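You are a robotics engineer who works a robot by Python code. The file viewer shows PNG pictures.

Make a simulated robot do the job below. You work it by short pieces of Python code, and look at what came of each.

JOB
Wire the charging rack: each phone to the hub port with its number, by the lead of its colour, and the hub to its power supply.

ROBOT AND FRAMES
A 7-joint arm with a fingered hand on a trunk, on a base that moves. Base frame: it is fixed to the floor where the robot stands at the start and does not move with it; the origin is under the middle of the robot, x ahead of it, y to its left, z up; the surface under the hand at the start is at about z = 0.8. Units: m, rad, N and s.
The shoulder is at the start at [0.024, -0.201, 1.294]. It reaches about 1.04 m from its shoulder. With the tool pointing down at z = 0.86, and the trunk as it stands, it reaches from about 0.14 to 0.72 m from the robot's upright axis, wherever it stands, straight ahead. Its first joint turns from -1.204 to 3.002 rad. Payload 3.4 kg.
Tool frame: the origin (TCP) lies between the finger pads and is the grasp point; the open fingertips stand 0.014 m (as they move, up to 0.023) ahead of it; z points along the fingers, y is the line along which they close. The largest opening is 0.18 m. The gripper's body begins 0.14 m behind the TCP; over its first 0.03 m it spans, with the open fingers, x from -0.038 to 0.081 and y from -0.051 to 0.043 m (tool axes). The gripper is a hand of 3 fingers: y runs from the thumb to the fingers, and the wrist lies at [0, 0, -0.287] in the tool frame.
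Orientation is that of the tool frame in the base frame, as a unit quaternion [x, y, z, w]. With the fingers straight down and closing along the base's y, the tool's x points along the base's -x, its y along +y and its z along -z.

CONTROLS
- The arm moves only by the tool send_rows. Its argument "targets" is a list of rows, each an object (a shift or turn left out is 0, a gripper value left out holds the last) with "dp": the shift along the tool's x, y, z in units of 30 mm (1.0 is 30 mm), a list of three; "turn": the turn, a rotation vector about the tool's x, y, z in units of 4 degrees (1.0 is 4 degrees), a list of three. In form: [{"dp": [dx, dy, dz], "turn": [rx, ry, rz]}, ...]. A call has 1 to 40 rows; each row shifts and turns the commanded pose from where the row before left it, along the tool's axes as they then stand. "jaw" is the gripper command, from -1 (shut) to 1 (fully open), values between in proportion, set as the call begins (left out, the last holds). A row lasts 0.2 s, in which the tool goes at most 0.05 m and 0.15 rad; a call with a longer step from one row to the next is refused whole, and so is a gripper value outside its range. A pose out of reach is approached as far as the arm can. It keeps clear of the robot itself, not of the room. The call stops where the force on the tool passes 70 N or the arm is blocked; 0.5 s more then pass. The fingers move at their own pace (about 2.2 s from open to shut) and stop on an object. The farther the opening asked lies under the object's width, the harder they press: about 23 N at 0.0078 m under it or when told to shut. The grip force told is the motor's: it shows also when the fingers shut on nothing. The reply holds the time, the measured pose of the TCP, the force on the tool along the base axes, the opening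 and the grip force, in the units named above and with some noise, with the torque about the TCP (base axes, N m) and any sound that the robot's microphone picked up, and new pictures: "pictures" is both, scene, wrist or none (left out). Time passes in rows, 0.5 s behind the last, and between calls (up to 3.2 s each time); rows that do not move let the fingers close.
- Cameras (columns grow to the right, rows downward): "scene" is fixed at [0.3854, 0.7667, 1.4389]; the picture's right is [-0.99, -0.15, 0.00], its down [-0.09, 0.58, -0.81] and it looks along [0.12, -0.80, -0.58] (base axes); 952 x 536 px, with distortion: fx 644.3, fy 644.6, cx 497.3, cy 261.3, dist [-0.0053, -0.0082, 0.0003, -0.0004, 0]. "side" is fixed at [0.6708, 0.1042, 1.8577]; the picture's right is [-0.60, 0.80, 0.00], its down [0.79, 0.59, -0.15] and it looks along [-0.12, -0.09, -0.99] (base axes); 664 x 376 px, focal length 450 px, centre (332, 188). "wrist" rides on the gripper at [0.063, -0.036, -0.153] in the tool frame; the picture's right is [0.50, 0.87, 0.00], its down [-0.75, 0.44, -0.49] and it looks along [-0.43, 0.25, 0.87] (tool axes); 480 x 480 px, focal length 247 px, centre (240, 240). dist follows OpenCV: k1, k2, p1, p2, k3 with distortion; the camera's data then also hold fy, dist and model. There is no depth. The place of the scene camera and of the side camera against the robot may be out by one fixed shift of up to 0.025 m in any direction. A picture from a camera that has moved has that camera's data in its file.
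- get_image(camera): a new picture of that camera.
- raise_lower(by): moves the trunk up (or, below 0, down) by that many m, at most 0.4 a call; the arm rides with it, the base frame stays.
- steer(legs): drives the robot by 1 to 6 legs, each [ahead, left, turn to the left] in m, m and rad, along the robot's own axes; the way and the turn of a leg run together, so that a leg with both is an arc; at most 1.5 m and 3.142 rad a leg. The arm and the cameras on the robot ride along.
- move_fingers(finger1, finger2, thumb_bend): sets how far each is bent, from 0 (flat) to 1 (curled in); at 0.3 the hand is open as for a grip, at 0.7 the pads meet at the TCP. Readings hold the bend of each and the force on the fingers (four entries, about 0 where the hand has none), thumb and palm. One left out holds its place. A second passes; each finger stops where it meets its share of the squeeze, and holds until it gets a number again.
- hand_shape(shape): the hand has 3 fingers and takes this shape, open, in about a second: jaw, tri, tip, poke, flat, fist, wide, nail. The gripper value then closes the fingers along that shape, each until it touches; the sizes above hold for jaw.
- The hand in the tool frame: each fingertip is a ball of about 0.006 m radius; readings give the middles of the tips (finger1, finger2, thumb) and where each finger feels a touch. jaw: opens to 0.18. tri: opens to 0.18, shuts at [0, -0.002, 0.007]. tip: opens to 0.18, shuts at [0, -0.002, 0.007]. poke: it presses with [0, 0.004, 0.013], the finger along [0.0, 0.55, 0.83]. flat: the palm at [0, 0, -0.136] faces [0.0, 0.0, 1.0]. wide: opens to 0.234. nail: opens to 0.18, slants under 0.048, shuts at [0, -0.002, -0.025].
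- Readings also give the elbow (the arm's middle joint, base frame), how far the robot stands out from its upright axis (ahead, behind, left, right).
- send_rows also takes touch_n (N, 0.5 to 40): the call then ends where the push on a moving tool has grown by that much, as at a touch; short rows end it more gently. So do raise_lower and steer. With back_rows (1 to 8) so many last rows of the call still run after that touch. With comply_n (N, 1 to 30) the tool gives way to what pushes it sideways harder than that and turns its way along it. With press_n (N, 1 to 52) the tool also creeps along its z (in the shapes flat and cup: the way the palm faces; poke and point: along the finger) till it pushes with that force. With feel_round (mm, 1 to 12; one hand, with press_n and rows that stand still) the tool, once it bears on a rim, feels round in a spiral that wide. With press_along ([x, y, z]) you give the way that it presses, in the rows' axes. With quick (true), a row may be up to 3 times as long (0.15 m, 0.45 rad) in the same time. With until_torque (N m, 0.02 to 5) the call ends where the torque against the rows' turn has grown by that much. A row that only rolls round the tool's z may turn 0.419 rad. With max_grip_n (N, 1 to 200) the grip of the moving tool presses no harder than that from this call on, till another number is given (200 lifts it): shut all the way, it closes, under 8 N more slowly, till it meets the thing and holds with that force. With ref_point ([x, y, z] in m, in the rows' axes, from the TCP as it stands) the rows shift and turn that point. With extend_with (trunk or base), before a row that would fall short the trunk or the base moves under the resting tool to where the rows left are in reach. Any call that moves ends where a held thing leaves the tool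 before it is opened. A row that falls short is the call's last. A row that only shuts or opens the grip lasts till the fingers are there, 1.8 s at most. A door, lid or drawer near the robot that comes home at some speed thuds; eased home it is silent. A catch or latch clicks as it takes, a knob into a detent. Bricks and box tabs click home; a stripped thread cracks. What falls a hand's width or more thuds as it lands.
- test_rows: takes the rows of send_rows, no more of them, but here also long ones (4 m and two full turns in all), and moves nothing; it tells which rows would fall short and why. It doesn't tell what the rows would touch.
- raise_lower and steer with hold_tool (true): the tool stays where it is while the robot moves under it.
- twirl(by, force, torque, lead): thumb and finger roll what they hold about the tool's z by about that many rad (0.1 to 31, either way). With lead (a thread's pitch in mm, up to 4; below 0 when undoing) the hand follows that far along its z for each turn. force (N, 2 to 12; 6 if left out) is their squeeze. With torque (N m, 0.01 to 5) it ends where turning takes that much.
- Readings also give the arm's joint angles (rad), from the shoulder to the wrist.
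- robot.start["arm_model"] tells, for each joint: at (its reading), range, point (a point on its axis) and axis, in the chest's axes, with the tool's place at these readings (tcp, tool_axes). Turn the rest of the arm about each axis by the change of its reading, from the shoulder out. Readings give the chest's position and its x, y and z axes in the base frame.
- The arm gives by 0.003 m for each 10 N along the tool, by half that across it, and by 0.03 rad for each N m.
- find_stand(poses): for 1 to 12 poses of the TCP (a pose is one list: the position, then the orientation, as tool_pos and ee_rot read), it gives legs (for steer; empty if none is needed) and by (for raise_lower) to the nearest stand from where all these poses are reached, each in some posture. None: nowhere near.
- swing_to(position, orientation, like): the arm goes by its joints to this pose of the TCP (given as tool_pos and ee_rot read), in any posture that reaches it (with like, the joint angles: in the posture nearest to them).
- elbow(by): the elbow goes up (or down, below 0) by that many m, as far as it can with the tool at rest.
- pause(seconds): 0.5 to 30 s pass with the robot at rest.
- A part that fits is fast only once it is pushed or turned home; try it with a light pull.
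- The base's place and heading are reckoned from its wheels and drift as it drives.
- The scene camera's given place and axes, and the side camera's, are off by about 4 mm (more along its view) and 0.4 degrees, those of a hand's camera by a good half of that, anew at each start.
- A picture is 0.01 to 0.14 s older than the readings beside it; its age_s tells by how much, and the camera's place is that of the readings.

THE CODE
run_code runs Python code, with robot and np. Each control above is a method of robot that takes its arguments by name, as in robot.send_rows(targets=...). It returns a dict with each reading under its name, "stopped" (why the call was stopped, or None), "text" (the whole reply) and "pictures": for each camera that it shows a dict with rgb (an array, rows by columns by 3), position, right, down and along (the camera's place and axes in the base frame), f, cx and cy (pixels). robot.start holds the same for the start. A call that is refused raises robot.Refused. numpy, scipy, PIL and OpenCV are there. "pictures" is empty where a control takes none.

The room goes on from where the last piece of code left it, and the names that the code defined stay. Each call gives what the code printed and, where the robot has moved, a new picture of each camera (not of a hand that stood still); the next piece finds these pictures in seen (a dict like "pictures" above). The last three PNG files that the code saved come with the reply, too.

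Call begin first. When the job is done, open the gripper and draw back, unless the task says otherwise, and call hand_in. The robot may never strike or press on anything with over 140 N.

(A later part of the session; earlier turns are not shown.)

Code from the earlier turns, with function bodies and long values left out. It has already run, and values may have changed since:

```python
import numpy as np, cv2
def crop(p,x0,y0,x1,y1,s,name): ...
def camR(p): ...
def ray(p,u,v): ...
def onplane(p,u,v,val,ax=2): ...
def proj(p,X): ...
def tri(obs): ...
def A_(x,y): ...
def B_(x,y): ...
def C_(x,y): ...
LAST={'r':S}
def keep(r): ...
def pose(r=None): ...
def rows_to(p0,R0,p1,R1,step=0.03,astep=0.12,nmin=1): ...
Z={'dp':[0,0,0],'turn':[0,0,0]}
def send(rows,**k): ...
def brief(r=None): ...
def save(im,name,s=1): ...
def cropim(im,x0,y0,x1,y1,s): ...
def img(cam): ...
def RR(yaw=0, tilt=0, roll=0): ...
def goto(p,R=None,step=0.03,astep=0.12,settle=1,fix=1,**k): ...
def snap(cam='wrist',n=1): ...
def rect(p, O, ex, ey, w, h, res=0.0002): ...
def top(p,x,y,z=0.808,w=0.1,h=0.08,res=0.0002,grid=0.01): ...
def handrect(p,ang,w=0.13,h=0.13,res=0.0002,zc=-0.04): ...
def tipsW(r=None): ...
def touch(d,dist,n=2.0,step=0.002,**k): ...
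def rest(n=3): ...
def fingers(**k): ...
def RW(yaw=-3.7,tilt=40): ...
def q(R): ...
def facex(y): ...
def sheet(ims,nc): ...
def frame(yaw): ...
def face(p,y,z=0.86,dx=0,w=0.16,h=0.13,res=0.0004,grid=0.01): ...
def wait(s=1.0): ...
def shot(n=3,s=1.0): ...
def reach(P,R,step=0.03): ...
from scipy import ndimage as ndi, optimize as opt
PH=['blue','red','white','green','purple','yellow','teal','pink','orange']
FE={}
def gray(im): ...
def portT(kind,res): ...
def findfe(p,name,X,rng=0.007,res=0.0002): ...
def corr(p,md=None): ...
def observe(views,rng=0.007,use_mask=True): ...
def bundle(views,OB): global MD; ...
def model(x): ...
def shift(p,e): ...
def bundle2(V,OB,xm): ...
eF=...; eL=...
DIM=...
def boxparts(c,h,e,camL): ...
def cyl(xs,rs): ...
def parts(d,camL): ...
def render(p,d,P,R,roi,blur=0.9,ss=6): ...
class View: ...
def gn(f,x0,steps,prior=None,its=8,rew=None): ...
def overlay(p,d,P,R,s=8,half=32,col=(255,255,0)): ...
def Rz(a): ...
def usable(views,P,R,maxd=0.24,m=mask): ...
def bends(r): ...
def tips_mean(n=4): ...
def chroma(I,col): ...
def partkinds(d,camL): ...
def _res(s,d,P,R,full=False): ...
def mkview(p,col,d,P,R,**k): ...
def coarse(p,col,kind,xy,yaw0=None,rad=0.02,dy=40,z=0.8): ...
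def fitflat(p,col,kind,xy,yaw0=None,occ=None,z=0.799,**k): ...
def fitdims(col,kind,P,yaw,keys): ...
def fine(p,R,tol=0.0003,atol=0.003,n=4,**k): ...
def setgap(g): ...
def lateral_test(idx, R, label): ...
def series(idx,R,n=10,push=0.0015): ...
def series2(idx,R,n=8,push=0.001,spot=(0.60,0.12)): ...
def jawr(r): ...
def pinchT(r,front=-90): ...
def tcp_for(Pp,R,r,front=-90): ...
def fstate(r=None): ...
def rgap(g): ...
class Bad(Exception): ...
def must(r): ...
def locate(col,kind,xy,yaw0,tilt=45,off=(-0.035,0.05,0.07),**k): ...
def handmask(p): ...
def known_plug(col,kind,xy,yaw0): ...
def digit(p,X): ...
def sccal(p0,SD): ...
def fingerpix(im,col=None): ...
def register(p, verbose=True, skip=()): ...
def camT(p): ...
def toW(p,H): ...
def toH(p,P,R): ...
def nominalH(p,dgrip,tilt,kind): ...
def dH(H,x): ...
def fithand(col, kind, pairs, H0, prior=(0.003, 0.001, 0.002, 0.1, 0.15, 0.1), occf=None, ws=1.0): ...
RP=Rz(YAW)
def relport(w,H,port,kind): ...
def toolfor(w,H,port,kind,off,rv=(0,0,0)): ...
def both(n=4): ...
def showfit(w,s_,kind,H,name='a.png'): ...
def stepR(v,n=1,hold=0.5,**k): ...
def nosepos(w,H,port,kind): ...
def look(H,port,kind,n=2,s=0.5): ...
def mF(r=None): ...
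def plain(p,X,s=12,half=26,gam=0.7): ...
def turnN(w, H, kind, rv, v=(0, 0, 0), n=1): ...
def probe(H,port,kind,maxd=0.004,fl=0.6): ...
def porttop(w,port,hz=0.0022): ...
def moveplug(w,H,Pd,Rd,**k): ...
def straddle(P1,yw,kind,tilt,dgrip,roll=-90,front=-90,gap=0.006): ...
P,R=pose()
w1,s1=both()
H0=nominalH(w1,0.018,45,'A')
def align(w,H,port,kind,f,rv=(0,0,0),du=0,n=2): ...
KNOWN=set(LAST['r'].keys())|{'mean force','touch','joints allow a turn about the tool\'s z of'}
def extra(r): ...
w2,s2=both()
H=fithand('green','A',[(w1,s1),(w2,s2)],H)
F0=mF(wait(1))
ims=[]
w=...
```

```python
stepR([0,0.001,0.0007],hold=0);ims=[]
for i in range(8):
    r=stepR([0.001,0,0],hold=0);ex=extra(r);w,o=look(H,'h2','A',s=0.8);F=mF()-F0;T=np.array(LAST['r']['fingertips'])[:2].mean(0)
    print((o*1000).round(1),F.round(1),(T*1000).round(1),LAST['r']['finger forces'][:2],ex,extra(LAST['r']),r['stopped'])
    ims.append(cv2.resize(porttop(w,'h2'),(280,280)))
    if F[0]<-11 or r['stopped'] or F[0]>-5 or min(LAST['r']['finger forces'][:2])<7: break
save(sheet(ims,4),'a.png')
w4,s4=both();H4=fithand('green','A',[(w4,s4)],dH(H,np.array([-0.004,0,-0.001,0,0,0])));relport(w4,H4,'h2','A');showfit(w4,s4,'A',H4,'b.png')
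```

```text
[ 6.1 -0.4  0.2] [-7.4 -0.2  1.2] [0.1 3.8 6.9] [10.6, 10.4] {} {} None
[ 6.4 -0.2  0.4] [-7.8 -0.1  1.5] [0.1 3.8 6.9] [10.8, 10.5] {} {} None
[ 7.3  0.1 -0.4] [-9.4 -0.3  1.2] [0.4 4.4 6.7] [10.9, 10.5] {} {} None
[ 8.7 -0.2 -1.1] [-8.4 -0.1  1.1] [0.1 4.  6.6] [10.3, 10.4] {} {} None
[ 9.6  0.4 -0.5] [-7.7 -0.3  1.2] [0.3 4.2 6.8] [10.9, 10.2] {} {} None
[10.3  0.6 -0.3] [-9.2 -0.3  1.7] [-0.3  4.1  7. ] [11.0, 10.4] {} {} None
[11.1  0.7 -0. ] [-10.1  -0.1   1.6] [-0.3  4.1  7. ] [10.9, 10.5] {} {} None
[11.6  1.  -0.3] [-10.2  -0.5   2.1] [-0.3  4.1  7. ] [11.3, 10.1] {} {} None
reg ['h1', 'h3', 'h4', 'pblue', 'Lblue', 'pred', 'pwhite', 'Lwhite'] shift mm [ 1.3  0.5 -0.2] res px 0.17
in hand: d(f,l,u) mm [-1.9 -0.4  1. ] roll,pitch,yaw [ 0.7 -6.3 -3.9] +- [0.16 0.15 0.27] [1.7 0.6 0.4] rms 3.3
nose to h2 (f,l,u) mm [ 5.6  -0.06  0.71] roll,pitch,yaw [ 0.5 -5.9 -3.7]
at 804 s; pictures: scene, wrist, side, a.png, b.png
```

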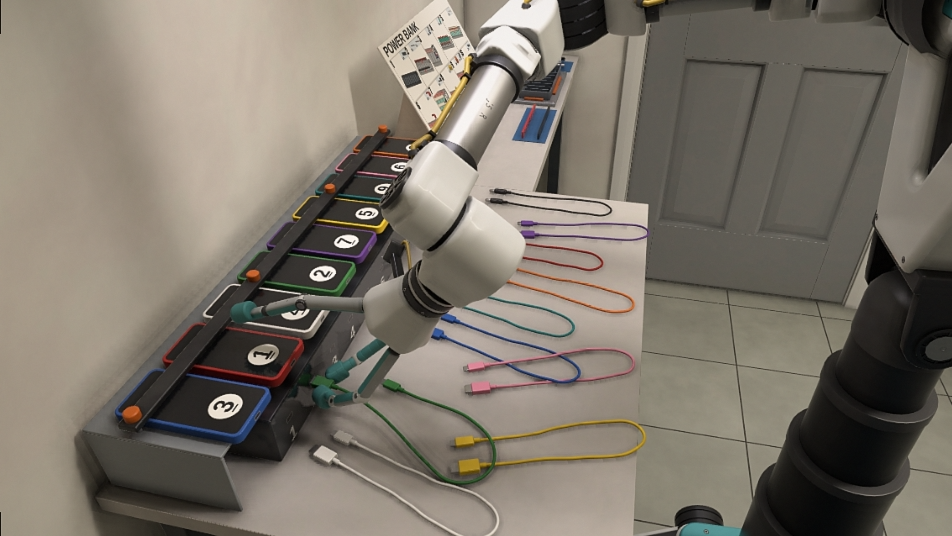

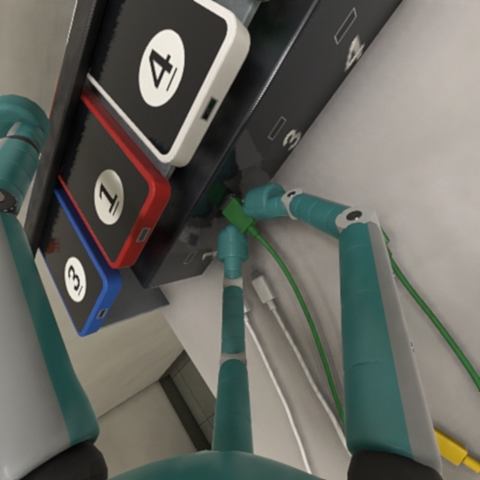

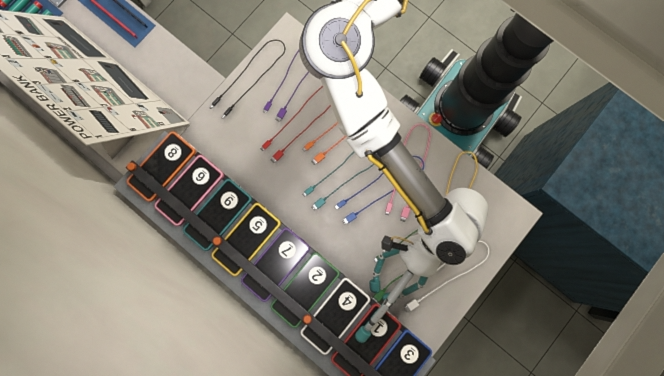

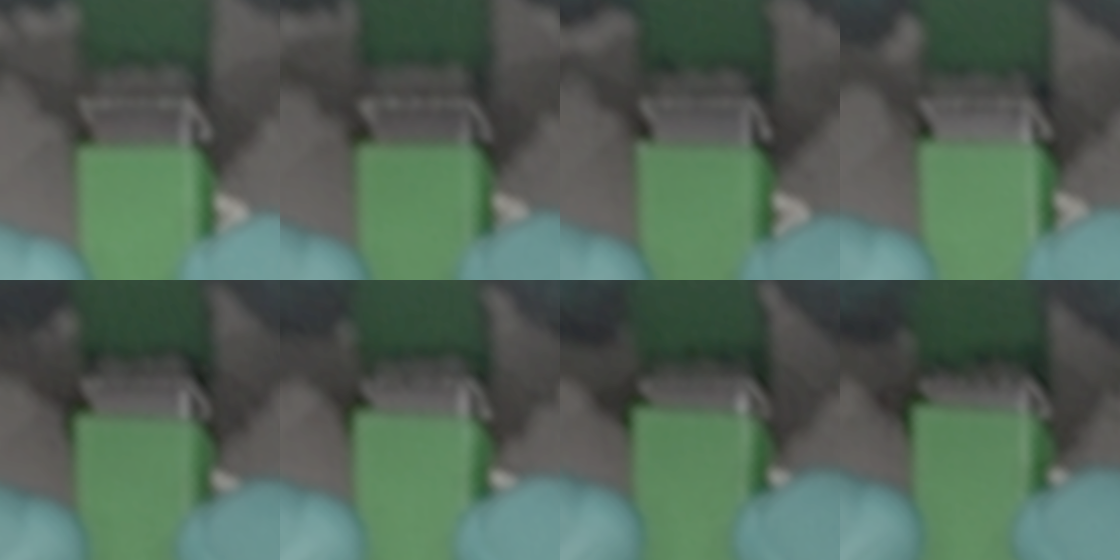

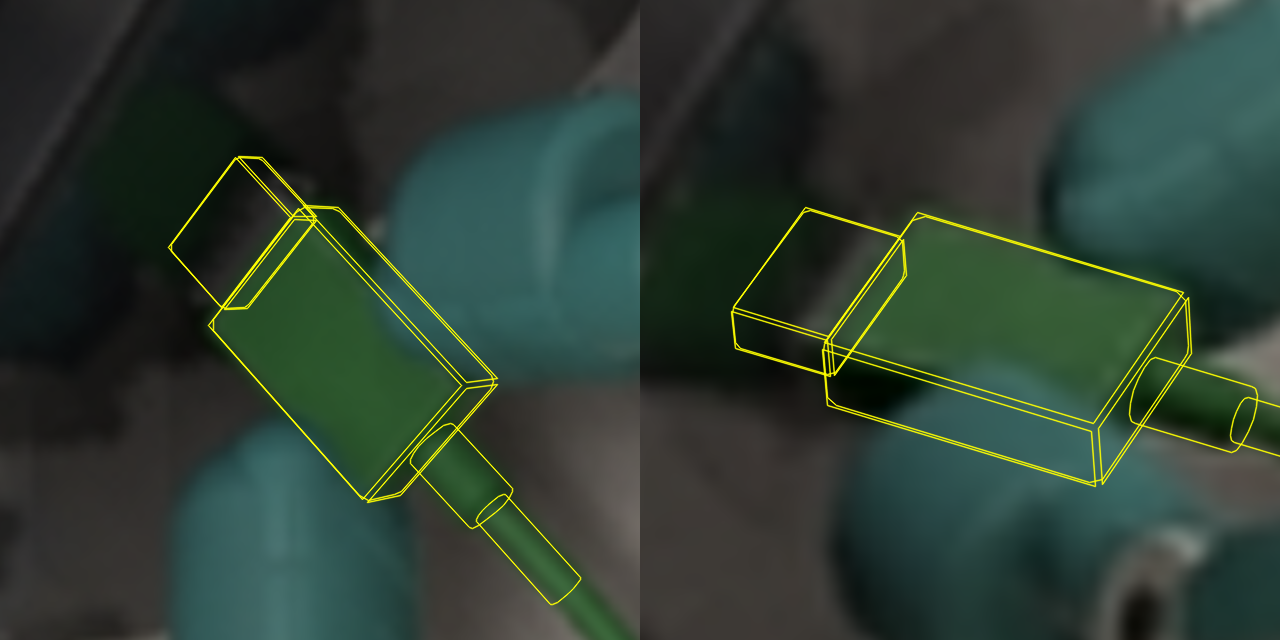

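```python
stepR([0,-0.0013,0.002],hold=0.6);print((mF()-F0).round(1));ims=[]
for i in range(8):
    r=stepR([0.001,0,0],hold=0);ex=extra(r);w,o=look(H,'h2','A',s=0.8);F=mF()-F0;T=np.array(LAST['r']['fingertips'])[:2].mean(0)
    print((o*1000).round(1),F.round(1),(T*1000).round(1),LAST['r']['finger forces'][:2],ex,extra(LAST['r']),r['stopped'],r['text'].split('\n')[-1][:100])
    ims.append(cv2.resize(porttop(w,'h2'),(280,280)))
    if F[0]<-13 or r['stopped'] or ex or min(LAST['r']['finger forces'][:2])<7: break
save(sheet(ims,4),'a.png')
w4,s4=both();H4=fithand('green','A',[(w4,s4)],H4);relport(w4,H4,'h2','A')
```

```text
[-7.7  1.1  0.6]
[13.7 -0.5  1.9] [-8.   0.8  0.6] [-0.3  4.1  7. ] [9.8, 10.6] {} {} None chest axes: [[0.9998, 0.0004, -0.0186], [-0.0004, 1.0, 0.0016], [0.0186, -0.0016, 0.9998]]
[14.6 -0.9  1.4] [-9.6  0.6  1.6] [-0.3  4.1  7. ] [9.8, 10.8] {} {} None chest axes: [[0.9998, 0.0004, -0.0184], [-0.0004, 1.0, 0.0016], [0.0184, -0.0016, 0.9998]]
[15.  -0.9  1.8] [-10.    0.5   1.3] [-0.5  4.2  6.4] [10.4, 10.8] {} {} None chest axes: [[0.9998, 0.0004, -0.0182], [-0.0004, 1.0, 0.0016], [0.0182, -0.0016, 0.9998]]
[16.2 -0.8  2. ] [-10.6  -0.1   1. ] [-0.6  4.9  6. ] [10.8, 10.7] {} {} None chest axes: [[0.9998, 0.0004, -0.018], [-0.0004, 1.0, 0.0018], [0.018, -0.0018, 0.9998]]
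[16.5 -0.8  1.7] [-10.5  -0.1   1.6] [-0.6  4.9  6. ] [10.8, 10.7] {} {} None chest axes: [[0.9998, 0.0004, -0.0182], [-0.0004, 1.0, 0.0019], [0.0182, -0.0019, 0.9998]]
[17.6 -1.1  1.6] [-10.2   0.3   1.9] [-0.6  4.9  6. ] [10.4, 10.8] {} {} None chest axes: [[0.9998, 0.0005, -0.0176], [-0.0004, 1.0, 0.0017], [0.0176, -0.0017, 0.9998]]
[18.9 -1.3  1.3] [-10.3   1.2   1.8] [-0.6  4.9  6. ] [10.1, 11.2] {} {} None chest axes: [[0.9998, 0.0004, -0.0175], [-0.0004, 1.0, 0.0017], [0.0175, -0.0017, 0.9998]]
[19.  -1.2  1.5] [-10.3   0.4   1.1] [-0.6  4.9  6. ] [10.3, 11.1] {} {} None chest axes: [[0.9998, 0.0004, -0.0176], [-0.0004, 1.0, 0.0016], [0.0176, -0.0016, 0.9998]]
reg ['h1', 'h3', 'h4', 'pblue', 'Lblue', 'pred', 'Lred', 'pwhite', 'Lwhite'] shift mm [ 0.3 -0.5 -0.2] res px 0.19
in hand: d(f,l,u) mm [-4.8  0.8 -0.1] roll,pitch,yaw [-1.6  3.1  2.7] +- [0.15 0.21 0.35] [1.8 0.8 0.5] rms 3.7
nose to h2 (f,l,u) mm [ 8.39 -0.76  1.46] roll,pitch,yaw [-1.  -2.7 -1. ]
at 816 s; pictures: scene, wrist, side, a.png
```

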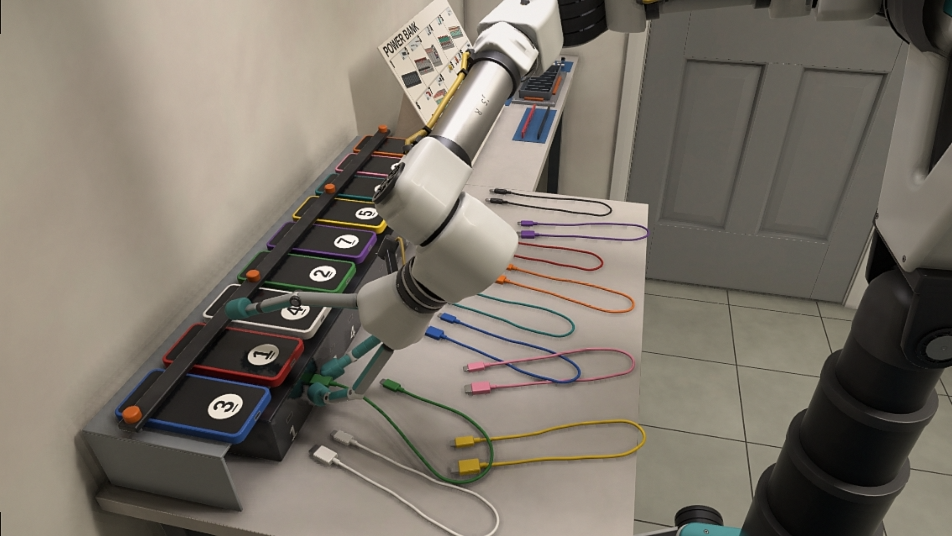

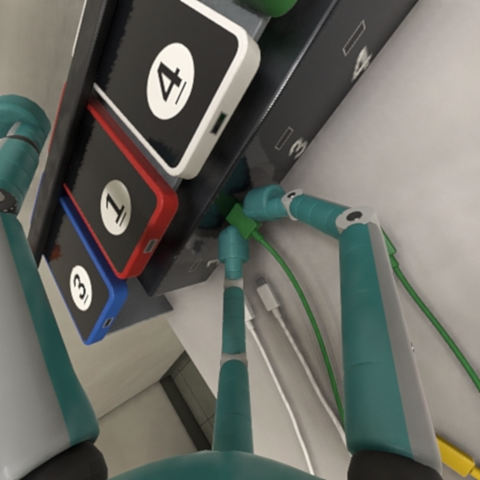

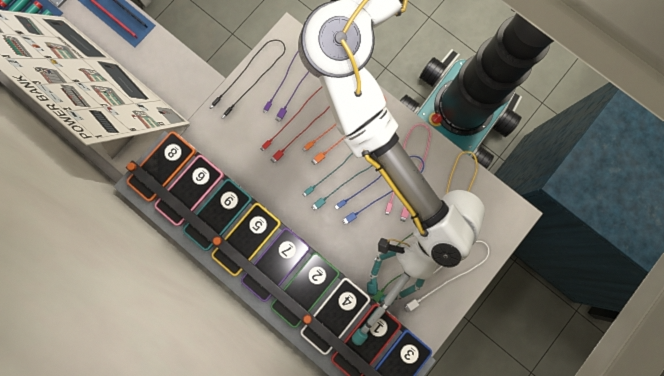

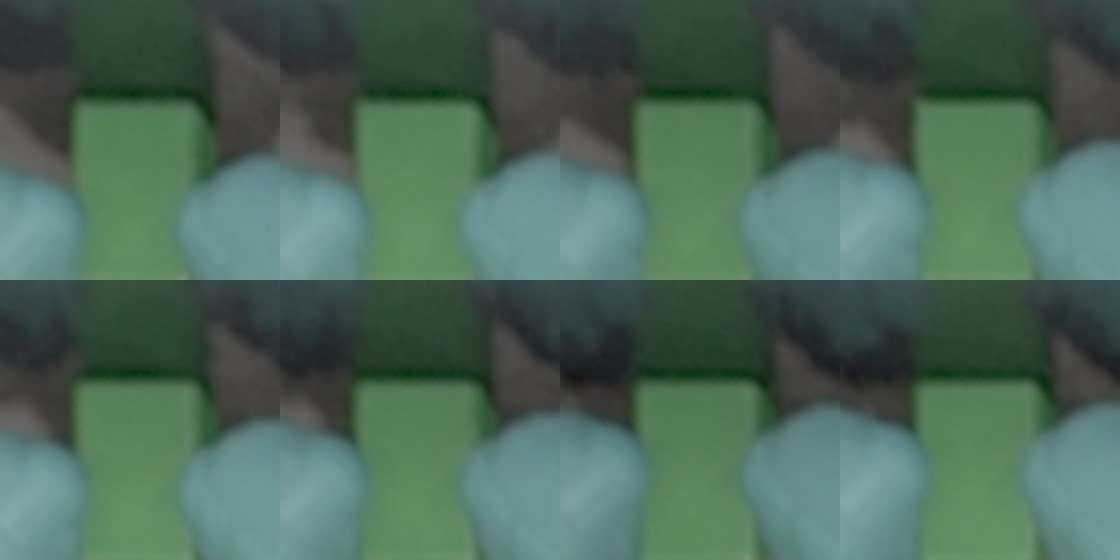

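```python
ims=[]
for i in range(14):
    stepR([-0.0015,0,-0.0002],hold=0.6);F=mF()-F0
    if F[0]>2.5: break
print(i,F.round(1));w,o=look(H,'h2','A');ims.append(porttop(w,'h2'))
for i in range(6):
    stepR([0.0015,0,0.0002],hold=0.6);F=mF()-F0
    if F[0]<-2: break
print(i,F.round(1))
r=fingers(finger1=0.63,finger2=0.63);fstate();print(extra(r));r=fingers(finger1=0.62,finger2=0.62);fstate()
w,o=look(H,'h2','A');ims.append(porttop(w,'h2'))
must(stepR([-0.006,0,0.03],n=4,hold=0));must(stepR([-0.03,0,0.02],n=3,hold=0))
w,s_=both();ims.append(porttop(w,'h2'))
P=FE['h2'].copy();Hs=fithand('green','A',[(w,s_)],toH(w,P,RP));relport(w,Hs,'h2','A');showfit(w,s_,'A',Hs,'b.png')
save(np.hstack(ims),'a.png')
```

```text
7 [ 3.7  0.9 -0.2]
3 [-2.7  1.7 -0.8]
tips [[19.2, 10.6, 7.1], [-20.8, 11.0, 8.6], [0.5, -124.8, -6.6]] f 0.0 0.0 0.0 g 0.1 w 0.1219 F [-0.61, 0.48, -0.19] z 0.8485
{}
tips [[20.9, 11.7, 7.7], [-21.2, 12.1, 7.7], [0.5, -124.8, -6.6]] f 0.0 0.0 0.0 g 0.1 w 0.124 F [-0.1, 0.12, -0.05] z 0.8485
reg ['h3', 'h4', 'pblue', 'Lblue', 'pred', 'Lred', 'pwhite', 'Lwhite'] shift mm [-0.6  1.9 -0. ] res px 0.22
in hand: d(f,l,u) mm [ 0.2 -0.1 -0. ] roll,pitch,yaw [2.  2.4 0.6] +- [0.18 0.19 0.31] [1.6 0.9 0.6] rms 4.3
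nose to h2 (f,l,u) mm [ 8.65 -0.02 -0.39] roll,pitch,yaw [2.  2.4 0.6]
at 836 s; pictures: scene, wrist, side, b.png, a.png
```

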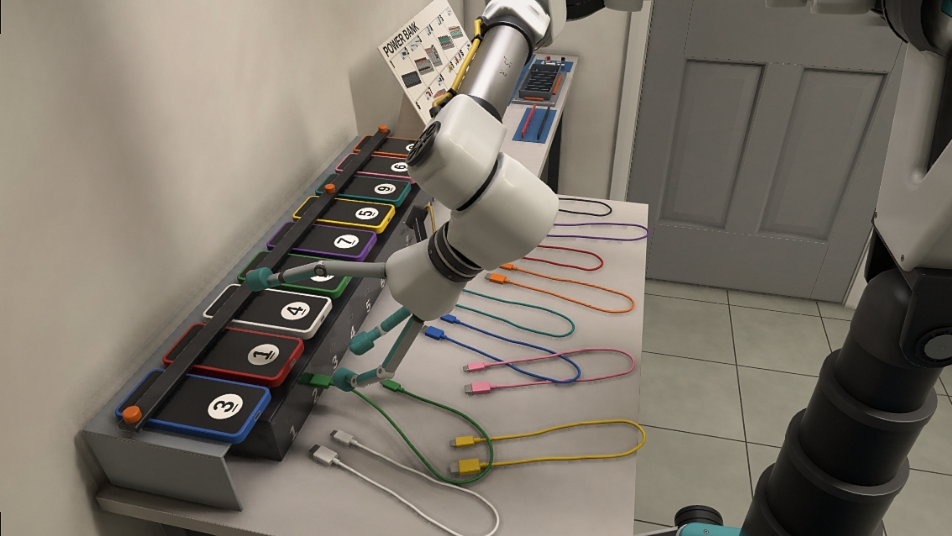

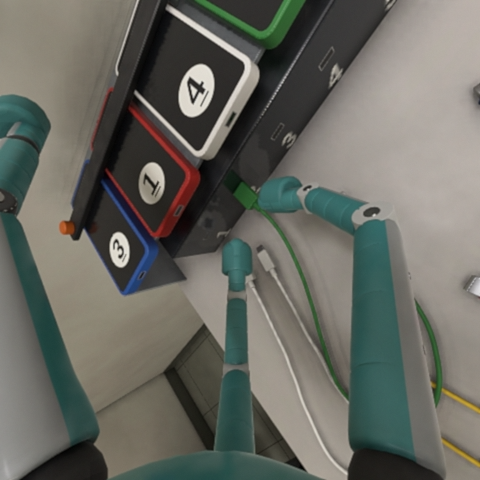

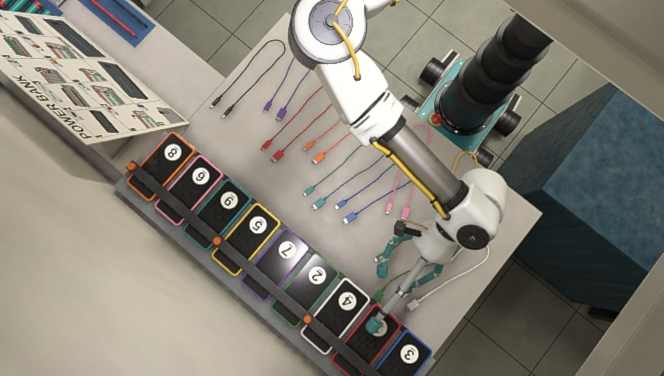

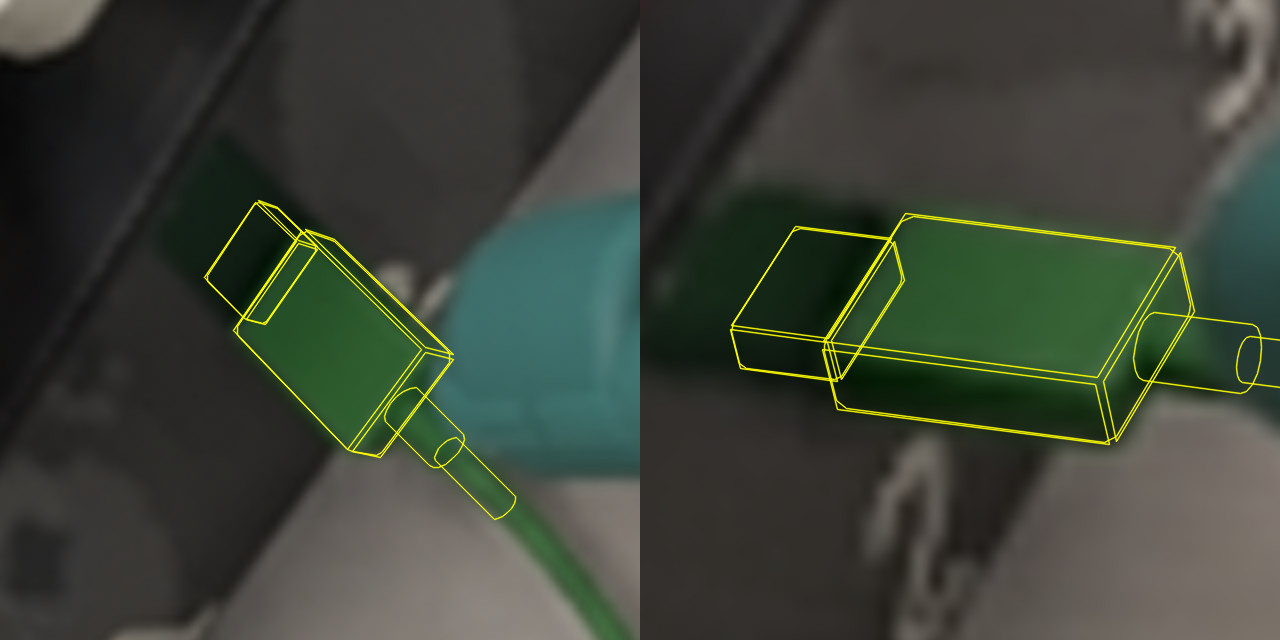

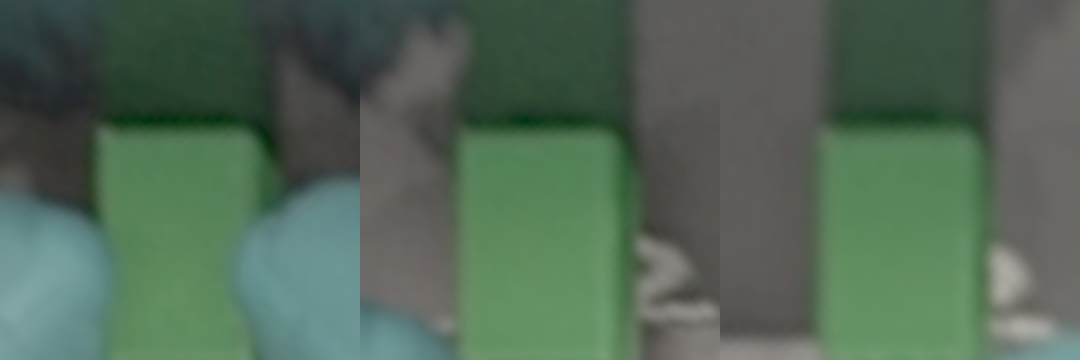

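```python
must(stepR([-0.05,0,0.06],n=4,hold=0));send([Z]*10,jaw=jawr(0.021),max_grip_n=6)
PARK=(np.array([0.50,-0.30,1.10]),RR(-20,30,-90))
print(reach(*PARK));must(goto(*PARK,fix=0));wait(1)
sd2=snap('side',6)
X=np.array([FE['L'+c] for c in PH]);SDS=np.zeros(6)
for it in range(3):
    p=shift(sd2,SDS);U=[]
    for Xc in X:
        g=gray(rect(p,Xc,-eL,-eF,0.064,0.064,0.0004));T=np.zeros((101,101),np.float32);cv2.circle(T,(50,50),43,1,-1);cv2.circle(T,(50,50),28,0.7,-1)
        c=cv2.matchTemplate(g,T,cv2.TM_CCOEFF_NORMED);j,i=np.unravel_index(c.argmax(),c.shape);U.append(proj(p,Xc-eL*(i-29.5)*0.0004-eF*(j-29.5)*0.0004))
    s=opt.least_squares(lambda e:np.r_[(proj(shift(sd2,e),X)-U).ravel()/0.3,e[:3]/0.02,e[3:]/0.005],SDS,loss='soft_l1',x_scale=0.001);SDS=s.x
print(SDS,np.abs(s.fun[:18]).max()*0.3)
def plan_view(p,z=0.802,res=0.0006):
    x0,y0,w,h=0.50,0.04,0.84,0.50;im=rect(p,[x0,y0,z],[0,-1,0],[-1,0,0],w,h,res).copy();ny,nx=im.shape[:2]
    for gx in np.arange(0.3,0.76,0.05):
        v=int((x0-gx)/res+ny/2);cv2.putText(im,'%.2f'%gx,(0,v+4),0,0.45,(0,0,0),1)
        for gy in np.arange(-0.35,0.46,0.05):
            u=int((y0-gy)/res+nx/2);cv2.circle(im,(u,v),1,(0,0,0),-1)
            if gx<0.31: cv2.putText(im,'%.2f'%gy,(u-18,ny-6),0,0.45,(0,0,0),1)
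    return im
save(plan_view(shift(sd2,SDS)),'a.png')
```

```text
(True, 'every row is in reach')
[ 0.0041 -0.0058 -0.0218 -0.001  -0.0001 -0.0018] 0.3016007230539231
at 847 s; pictures: scene, wrist, side, a.png
```

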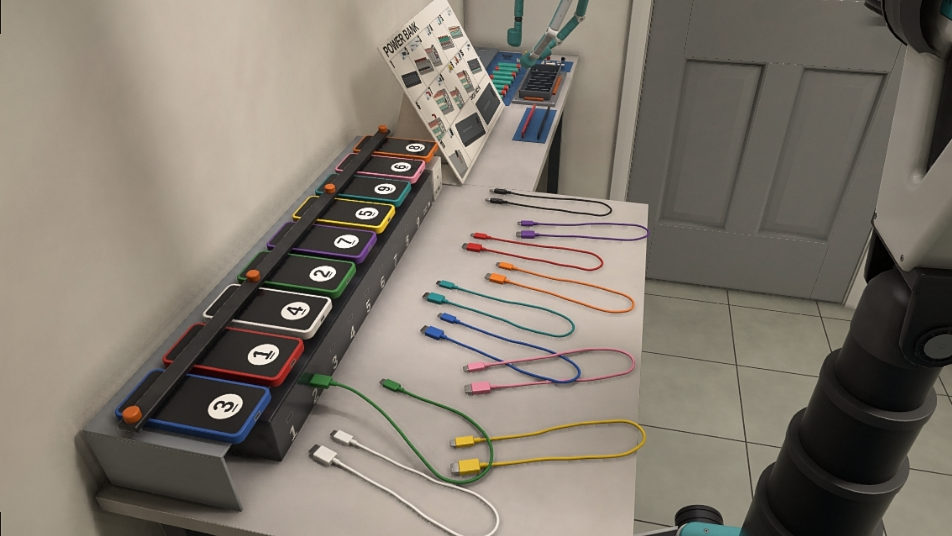

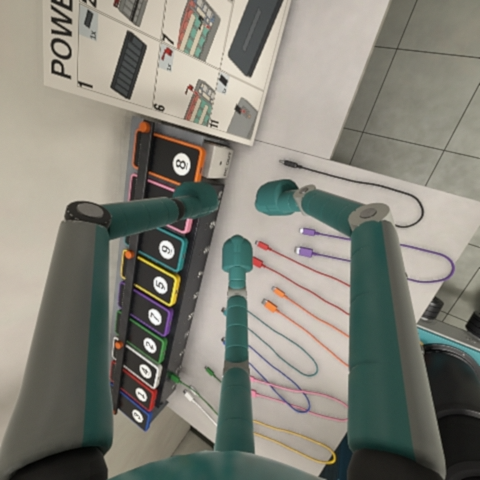

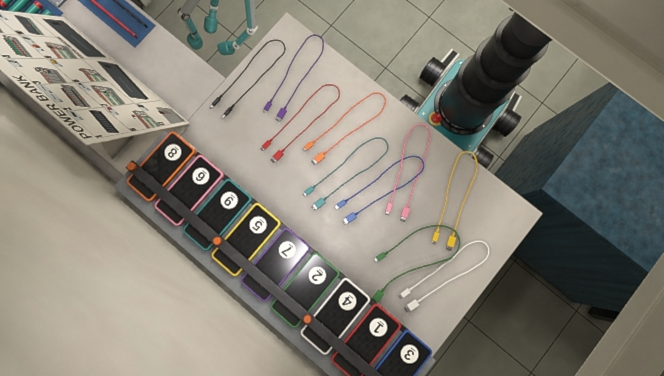

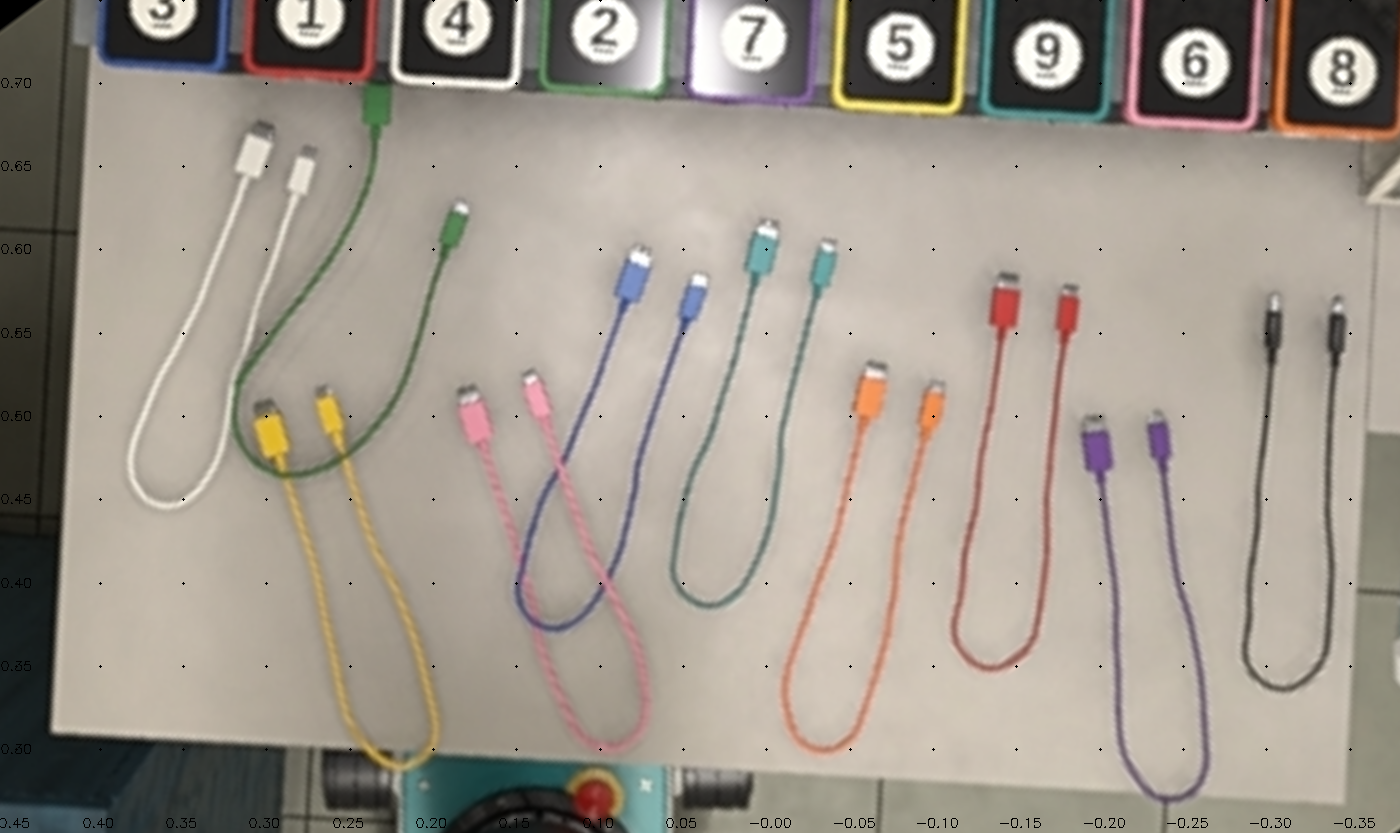

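```python
def clamp(pre=0.0025,forces=(16,24),verbose=True):
    stepR([0,0,-pre],hold=0.5)
    if verbose: fstate()
    send([Z]*2,jaw=-1,max_grip_n=6);wait(0.6)
    if verbose: fstate();print(LAST['r'].get('touch'))
    ff=LAST['r']['finger forces']
    if min(ff[:2])<3.5: raise Bad('no pinch')
    tb=0.6;fingers(thumb_bend=tb)
    for g in forces:
        send([Z],max_grip_n=g);fingers(finger1=0.78,finger2=0.78);tb-=0.02;fingers(thumb_bend=tb)
        if verbose: fstate()
        if min(LAST['r']['finger forces'][:2])<0.28*g: raise Bad('lost while tightening')
    if verbose: print(LAST['r'].get('touch'))
def held():
    ff=LAST['r']['finger forces']
    if min(ff[:2])<2: raise Bad('plug lost')
CUR=['green'];kind='C'
must(goto(np.array([0.55,0.1,0.98]),RR(-15,45,-90),fix=0))
P1,y1,rms,hid,p=locate('green','C',[0.61,0.19],-22)
if rms>5 or hid: raise Bad('fit')
R=straddle(P1,y1,'C',45,0.016,gap=0.005)
clamp(0.0035,(16,))
save(np.hstack([overlay(p,DIM['C'],P1,Rz(y1)),cropim(shot()['rgb'],200,180,264,244,8)]),'a.png')
```

```text
located green C [0.6241 0.1838 0.8018] -20.3 rms 2.7 hidden corners 0
recheck [ 0.3 -0.8  0. ] -0.0 3.7
down True [0.8072 0.808  0.8246]
tips [[14.0, 5.7, 7.5], [-13.0, 6.7, 7.7], [0.0, -16.6, 7.8]] f 2.5 2.6 0.1 g 0.0 w 0.0173 F [-0.93, -0.14, 4.67] z 0.8163
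tips [[10.2, 1.7, 6.4], [-10.1, 2.1, 7.2], [-0.7, -2.0, 4.7]] f 5.5 5.8 0.0 g 5.9 w 0.0043 F [-0.29, 0.03, 1.04] z 0.8158
[[0.0067, 0.0029, 0.0086], [-0.0058, 0.0033, 0.0078], None]
tips [[8.9, 0.0, 5.6], [-8.0, -0.2, 6.3], [-0.2, -35.6, 6.9]] f 7.8 6.3 0.1 g 6.6 w 0.0213 F [0.25, 0.37, 2.79] z 0.8166
[[0.0075, 0.0031, 0.0114], [-0.0053, 0.002, 0.0084], None]
at 870 s; pictures: scene, wrist, side, a.png
```

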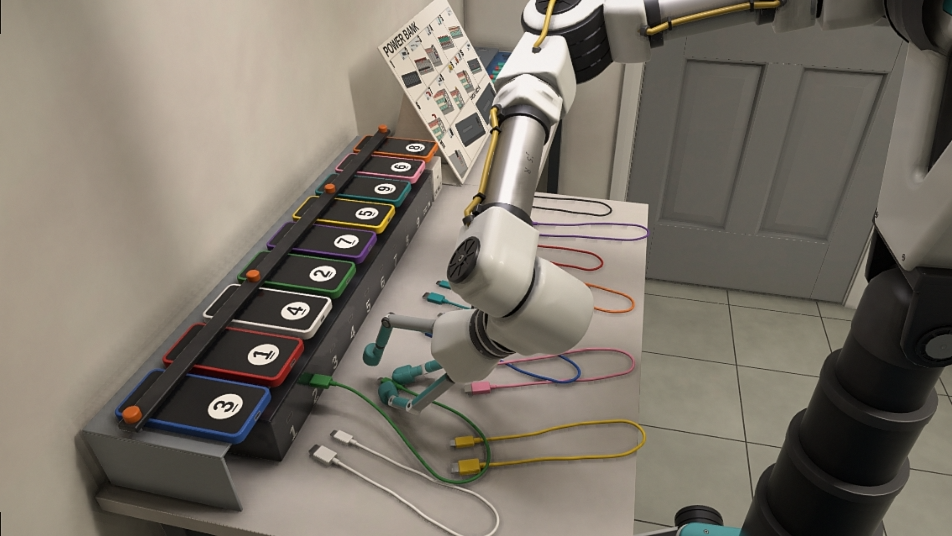

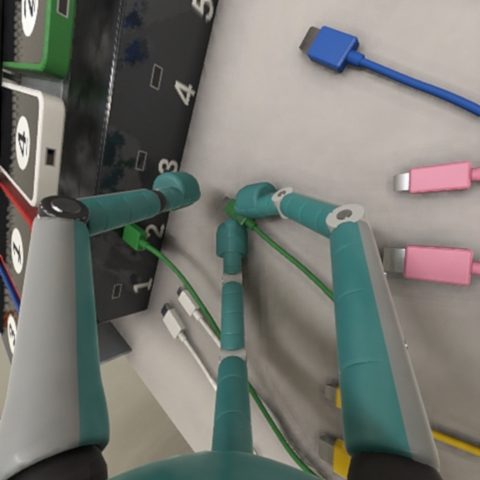

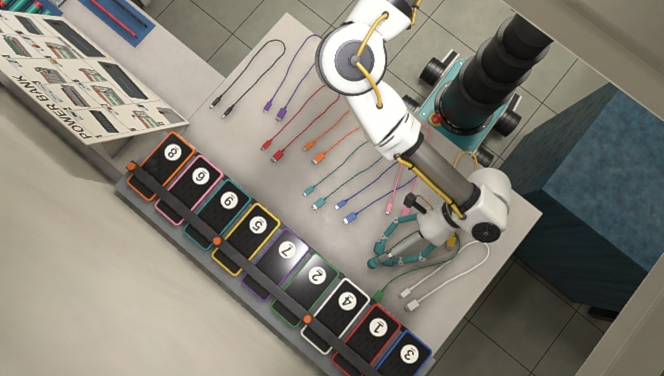

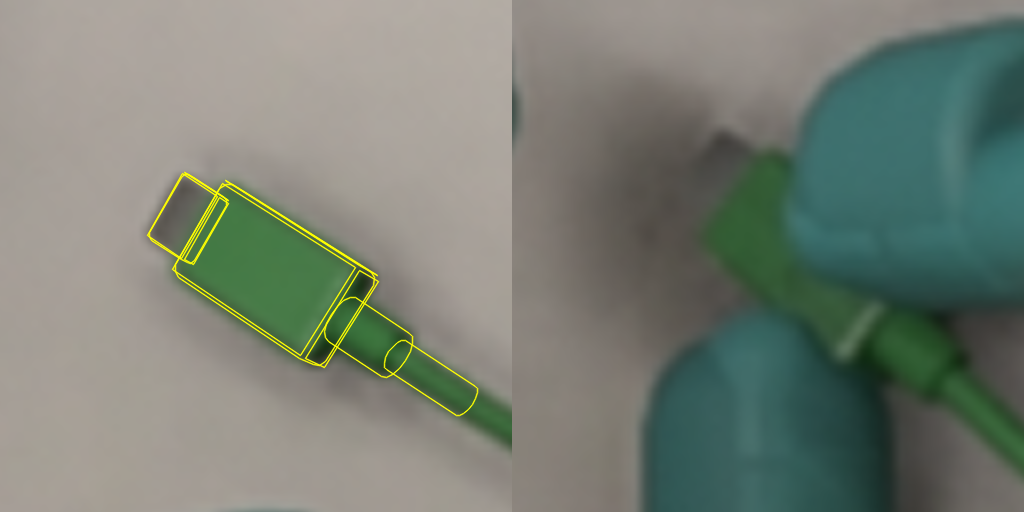

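```python
for i in range(3):
    stepR([0,0,0.002],hold=0.7);fstate()
print(LAST['r'].get('touch'))
save(np.hstack([cropim(shot()['rgb'],200,180,264,244,8),cropim(snap('scene',4)['rgb'],365,360,429,424,8)]),'a.png')
```

```text
tips [[9.2, 4.0, 7.1], [-7.3, -1.1, 5.2], [-0.2, -35.6, 6.9]] f 6.8 6.0 0.0 g 6.7 w 0.0244 F [0.03, -0.35, 0.84] z 0.818
tips [[8.4, 4.4, 7.3], [-7.3, -1.1, 5.2], [-0.2, -35.6, 6.9]] f 6.8 5.7 0.0 g 6.0 w 0.0251 F [-0.16, -0.07, 0.14] z 0.8188
tips [[8.4, 4.4, 7.3], [-7.3, -1.1, 5.2], [-0.2, -35.6, 6.9]] f 6.7 5.7 0.0 g 6.4 w 0.0251 F [-0.08, -0.2, -0.37] z 0.8217
[[0.0072, 0.0052, 0.0126], [-0.0039, 0.0023, 0.0116], None]
at 875 s; pictures: scene, wrist, side, a.png
```

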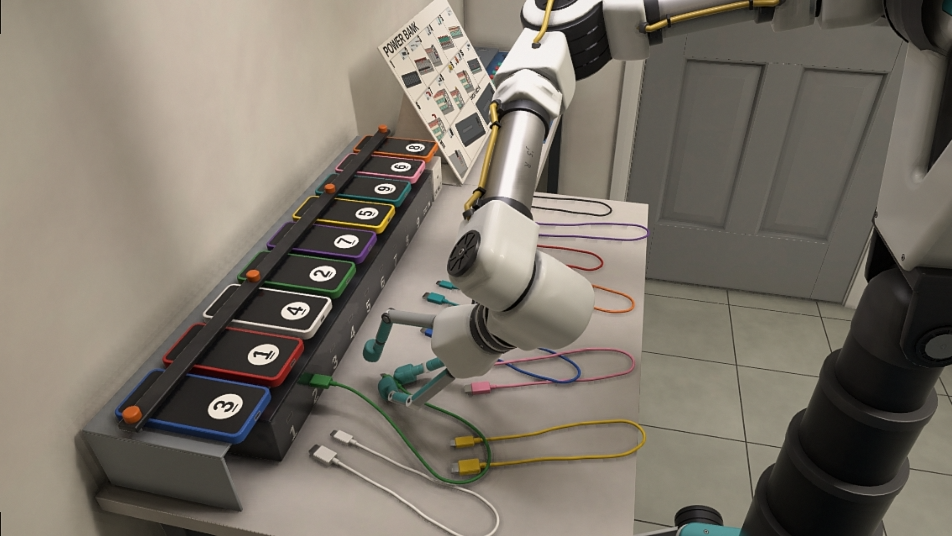

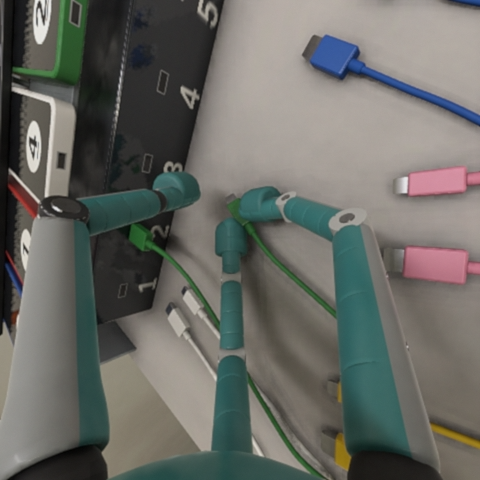

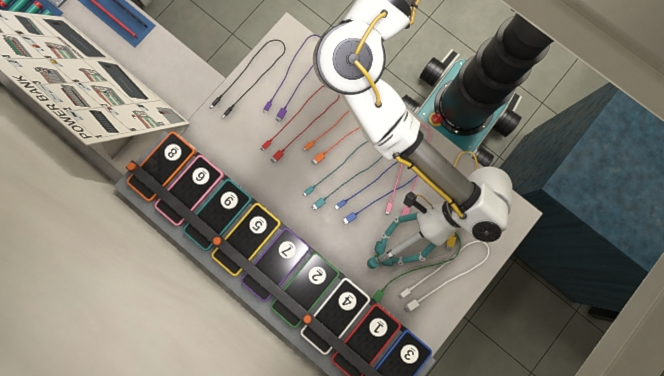

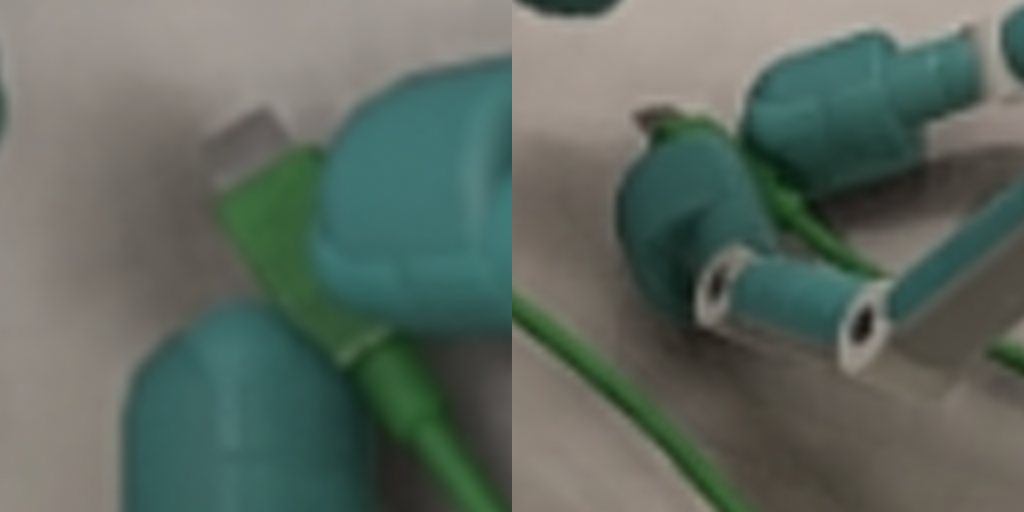

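```python
r=touch([0,0,-1],0.008,n=1.5,step=0.001);print(r['stopped'],tipsW()[:,2]);fstate()
fingers(finger1=.63,finger2=.63);fingers(finger1=.63,finger2=.63);fstate()
P,R=pose();must(goto(P+[0,0,0.04],R,fix=0,step=0.006))
send([Z]*10,jaw=jawr(0.021),max_grip_n=6);fstate()
CUR=['green']
P1,y1,rms,hid,p=locate('green','C',(0.613,0.188),-20,tilt=25)
save(np.hstack([cv2.resize(p['rgb'],(640,640)),overlay(p,DIM['C'],P1,Rz(y1),10,32)]),'a.png')
```

```text
stopped in row 5: the force on the tool changed by as much as was asked; the commanded pose now lies on the row's line, as far along as the tool got [0.809  0.8142 0.8373]
tips [[8.4, 4.4, 7.3], [-7.3, -1.1, 5.2], [-0.2, -35.6, 6.9]] f 7.2 5.6 0.0 g 6.7 w 0.0248 F [0.4, 0.1, 0.9] z 0.8172
tips [[21.9, 11.7, 5.4], [-19.6, 11.2, 7.0], [-0.2, -35.6, 6.9]] f 3.3 2.7 0.0 g 3.3 w 0.0371 F [0.92, 0.66, 5.98] z 0.8205
STOPPED: stopped in row 4: the held thing left the tool; the commanded pose is now the measured one
Traceback (most recent call last):
  File "code71", line 3, in <module>
    P,R=pose();must(goto(P+[0,0,0.04],R,fix=0,step=0.006))
               ~~~~^^^^^^^^^^^^^^^^^^^^^^^^^^^^^^^^^^^^^^^
  File "code37", line 4, in must
    if r['stopped']: raise Bad(r['stopped'])
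                     ^^^^^^^^^^^^^^^^^^^^^^^
Bad: stopped in row 4: the held thing left the tool; the commanded pose is now the measured one
at 880 s; pictures: scene, wrist, side
```

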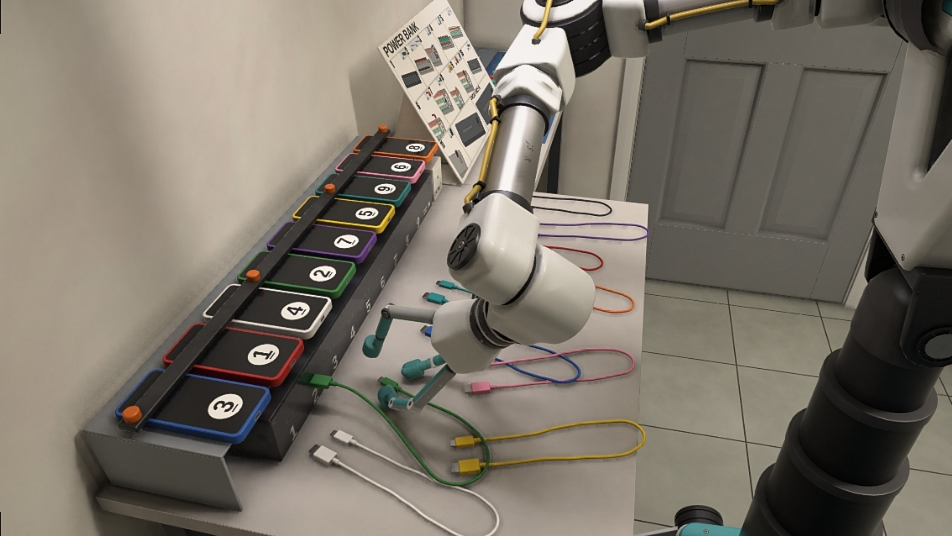

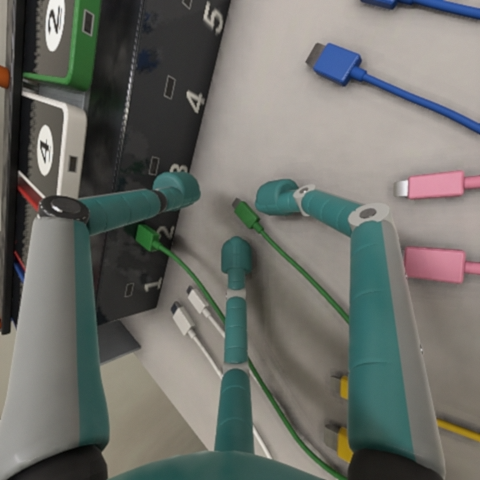

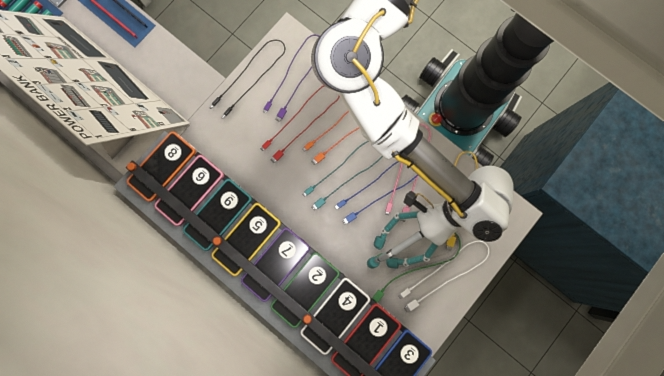

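```python
P,R=pose();must(goto(P+[-0.02,0,0.07],R,fix=0,step=0.01,jaw=jawr(0.021),max_grip_n=6))
r=keep(robot.hand_shape(shape='nail'));fstate()
ims=[]
for j in (-0.4,-0.55,-0.7,-0.8,-0.9,-1):
    send([Z]*6,jaw=j);wait(0.5);print(j,LAST['r']['bend'],end=' ');fstate()
    if j in(-0.7,-0.9):
        w=snap('wrist',2);s_=snap('scene',3);ims.append(np.hstack([plain(w,tipsW().mean(0),5,60),plain(s_,tipsW().mean(0),6,50)]))
save(np.vstack(ims),'a.png')
```

```text
tips [[81.2, 46.3, 8.2], [-80.1, 47.0, 7.5], [0.7, -96.3, 7.5]] f 0.0 0.0 0.1 g 0.0 w 0.1779 F [0.1, -0.8, 0.0] z 0.8996
-0.4 [0.61, 0.61, 0.48] tips [[29.2, 15.6, -17.0], [-29.5, 16.9, -17.4], [0.0, -32.9, -17.4]] f 0.0 0.1 0.1 g 0.1 w 0.0538 F [-0.2, 0.22, 0.08] z 0.8996
-0.55 [0.66, 0.66, 0.48] tips [[24.0, 13.1, -25.2], [-23.0, 13.0, -25.0], [0.1, -26.2, -24.9]] f 0.0 0.0 0.1 g 0.1 w 0.0405 F [0.37, -0.29, 0.04] z 0.8996
-0.7 [0.7, 0.7, 0.48] tips [[16.8, 9.6, -25.2], [-16.6, 10.1, -24.0], [0.4, -19.7, -24.1]] f 0.0 0.0 0.2 g 0.0 w 0.0264 F [-0.16, 0.12, -0.07] z 0.8996
-0.8 [0.71, 0.71, 0.48] tips [[13.2, 7.9, -24.8], [-13.3, 8.3, -25.0], [-0.1, -14.8, -23.7]] f 0.0 0.1 0.1 g 0.0 w 0.0176 F [-0.09, 0.41, 0.54] z 0.8996
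-0.9 [0.73, 0.73, 0.48] tips [[9.6, 5.7, -24.5], [-8.9, 5.0, -24.5], [-0.7, -10.8, -23.4]] f 0.0 0.1 0.1 g 0.2 w 0.0083 F [-0.41, 0.0, 0.0] z 0.8996
-1 [0.75, 0.74, 0.5] tips [[3.4, 3.5, -24.0], [-5.3, 3.5, -25.0], [0.5, -5.0, -23.9]] f 0.1 0.0 0.0 g 5.8 w 0.0 F [0.08, -0.25, 0.21] z 0.8996
at 897 s; pictures: scene, wrist, side, a.png
```

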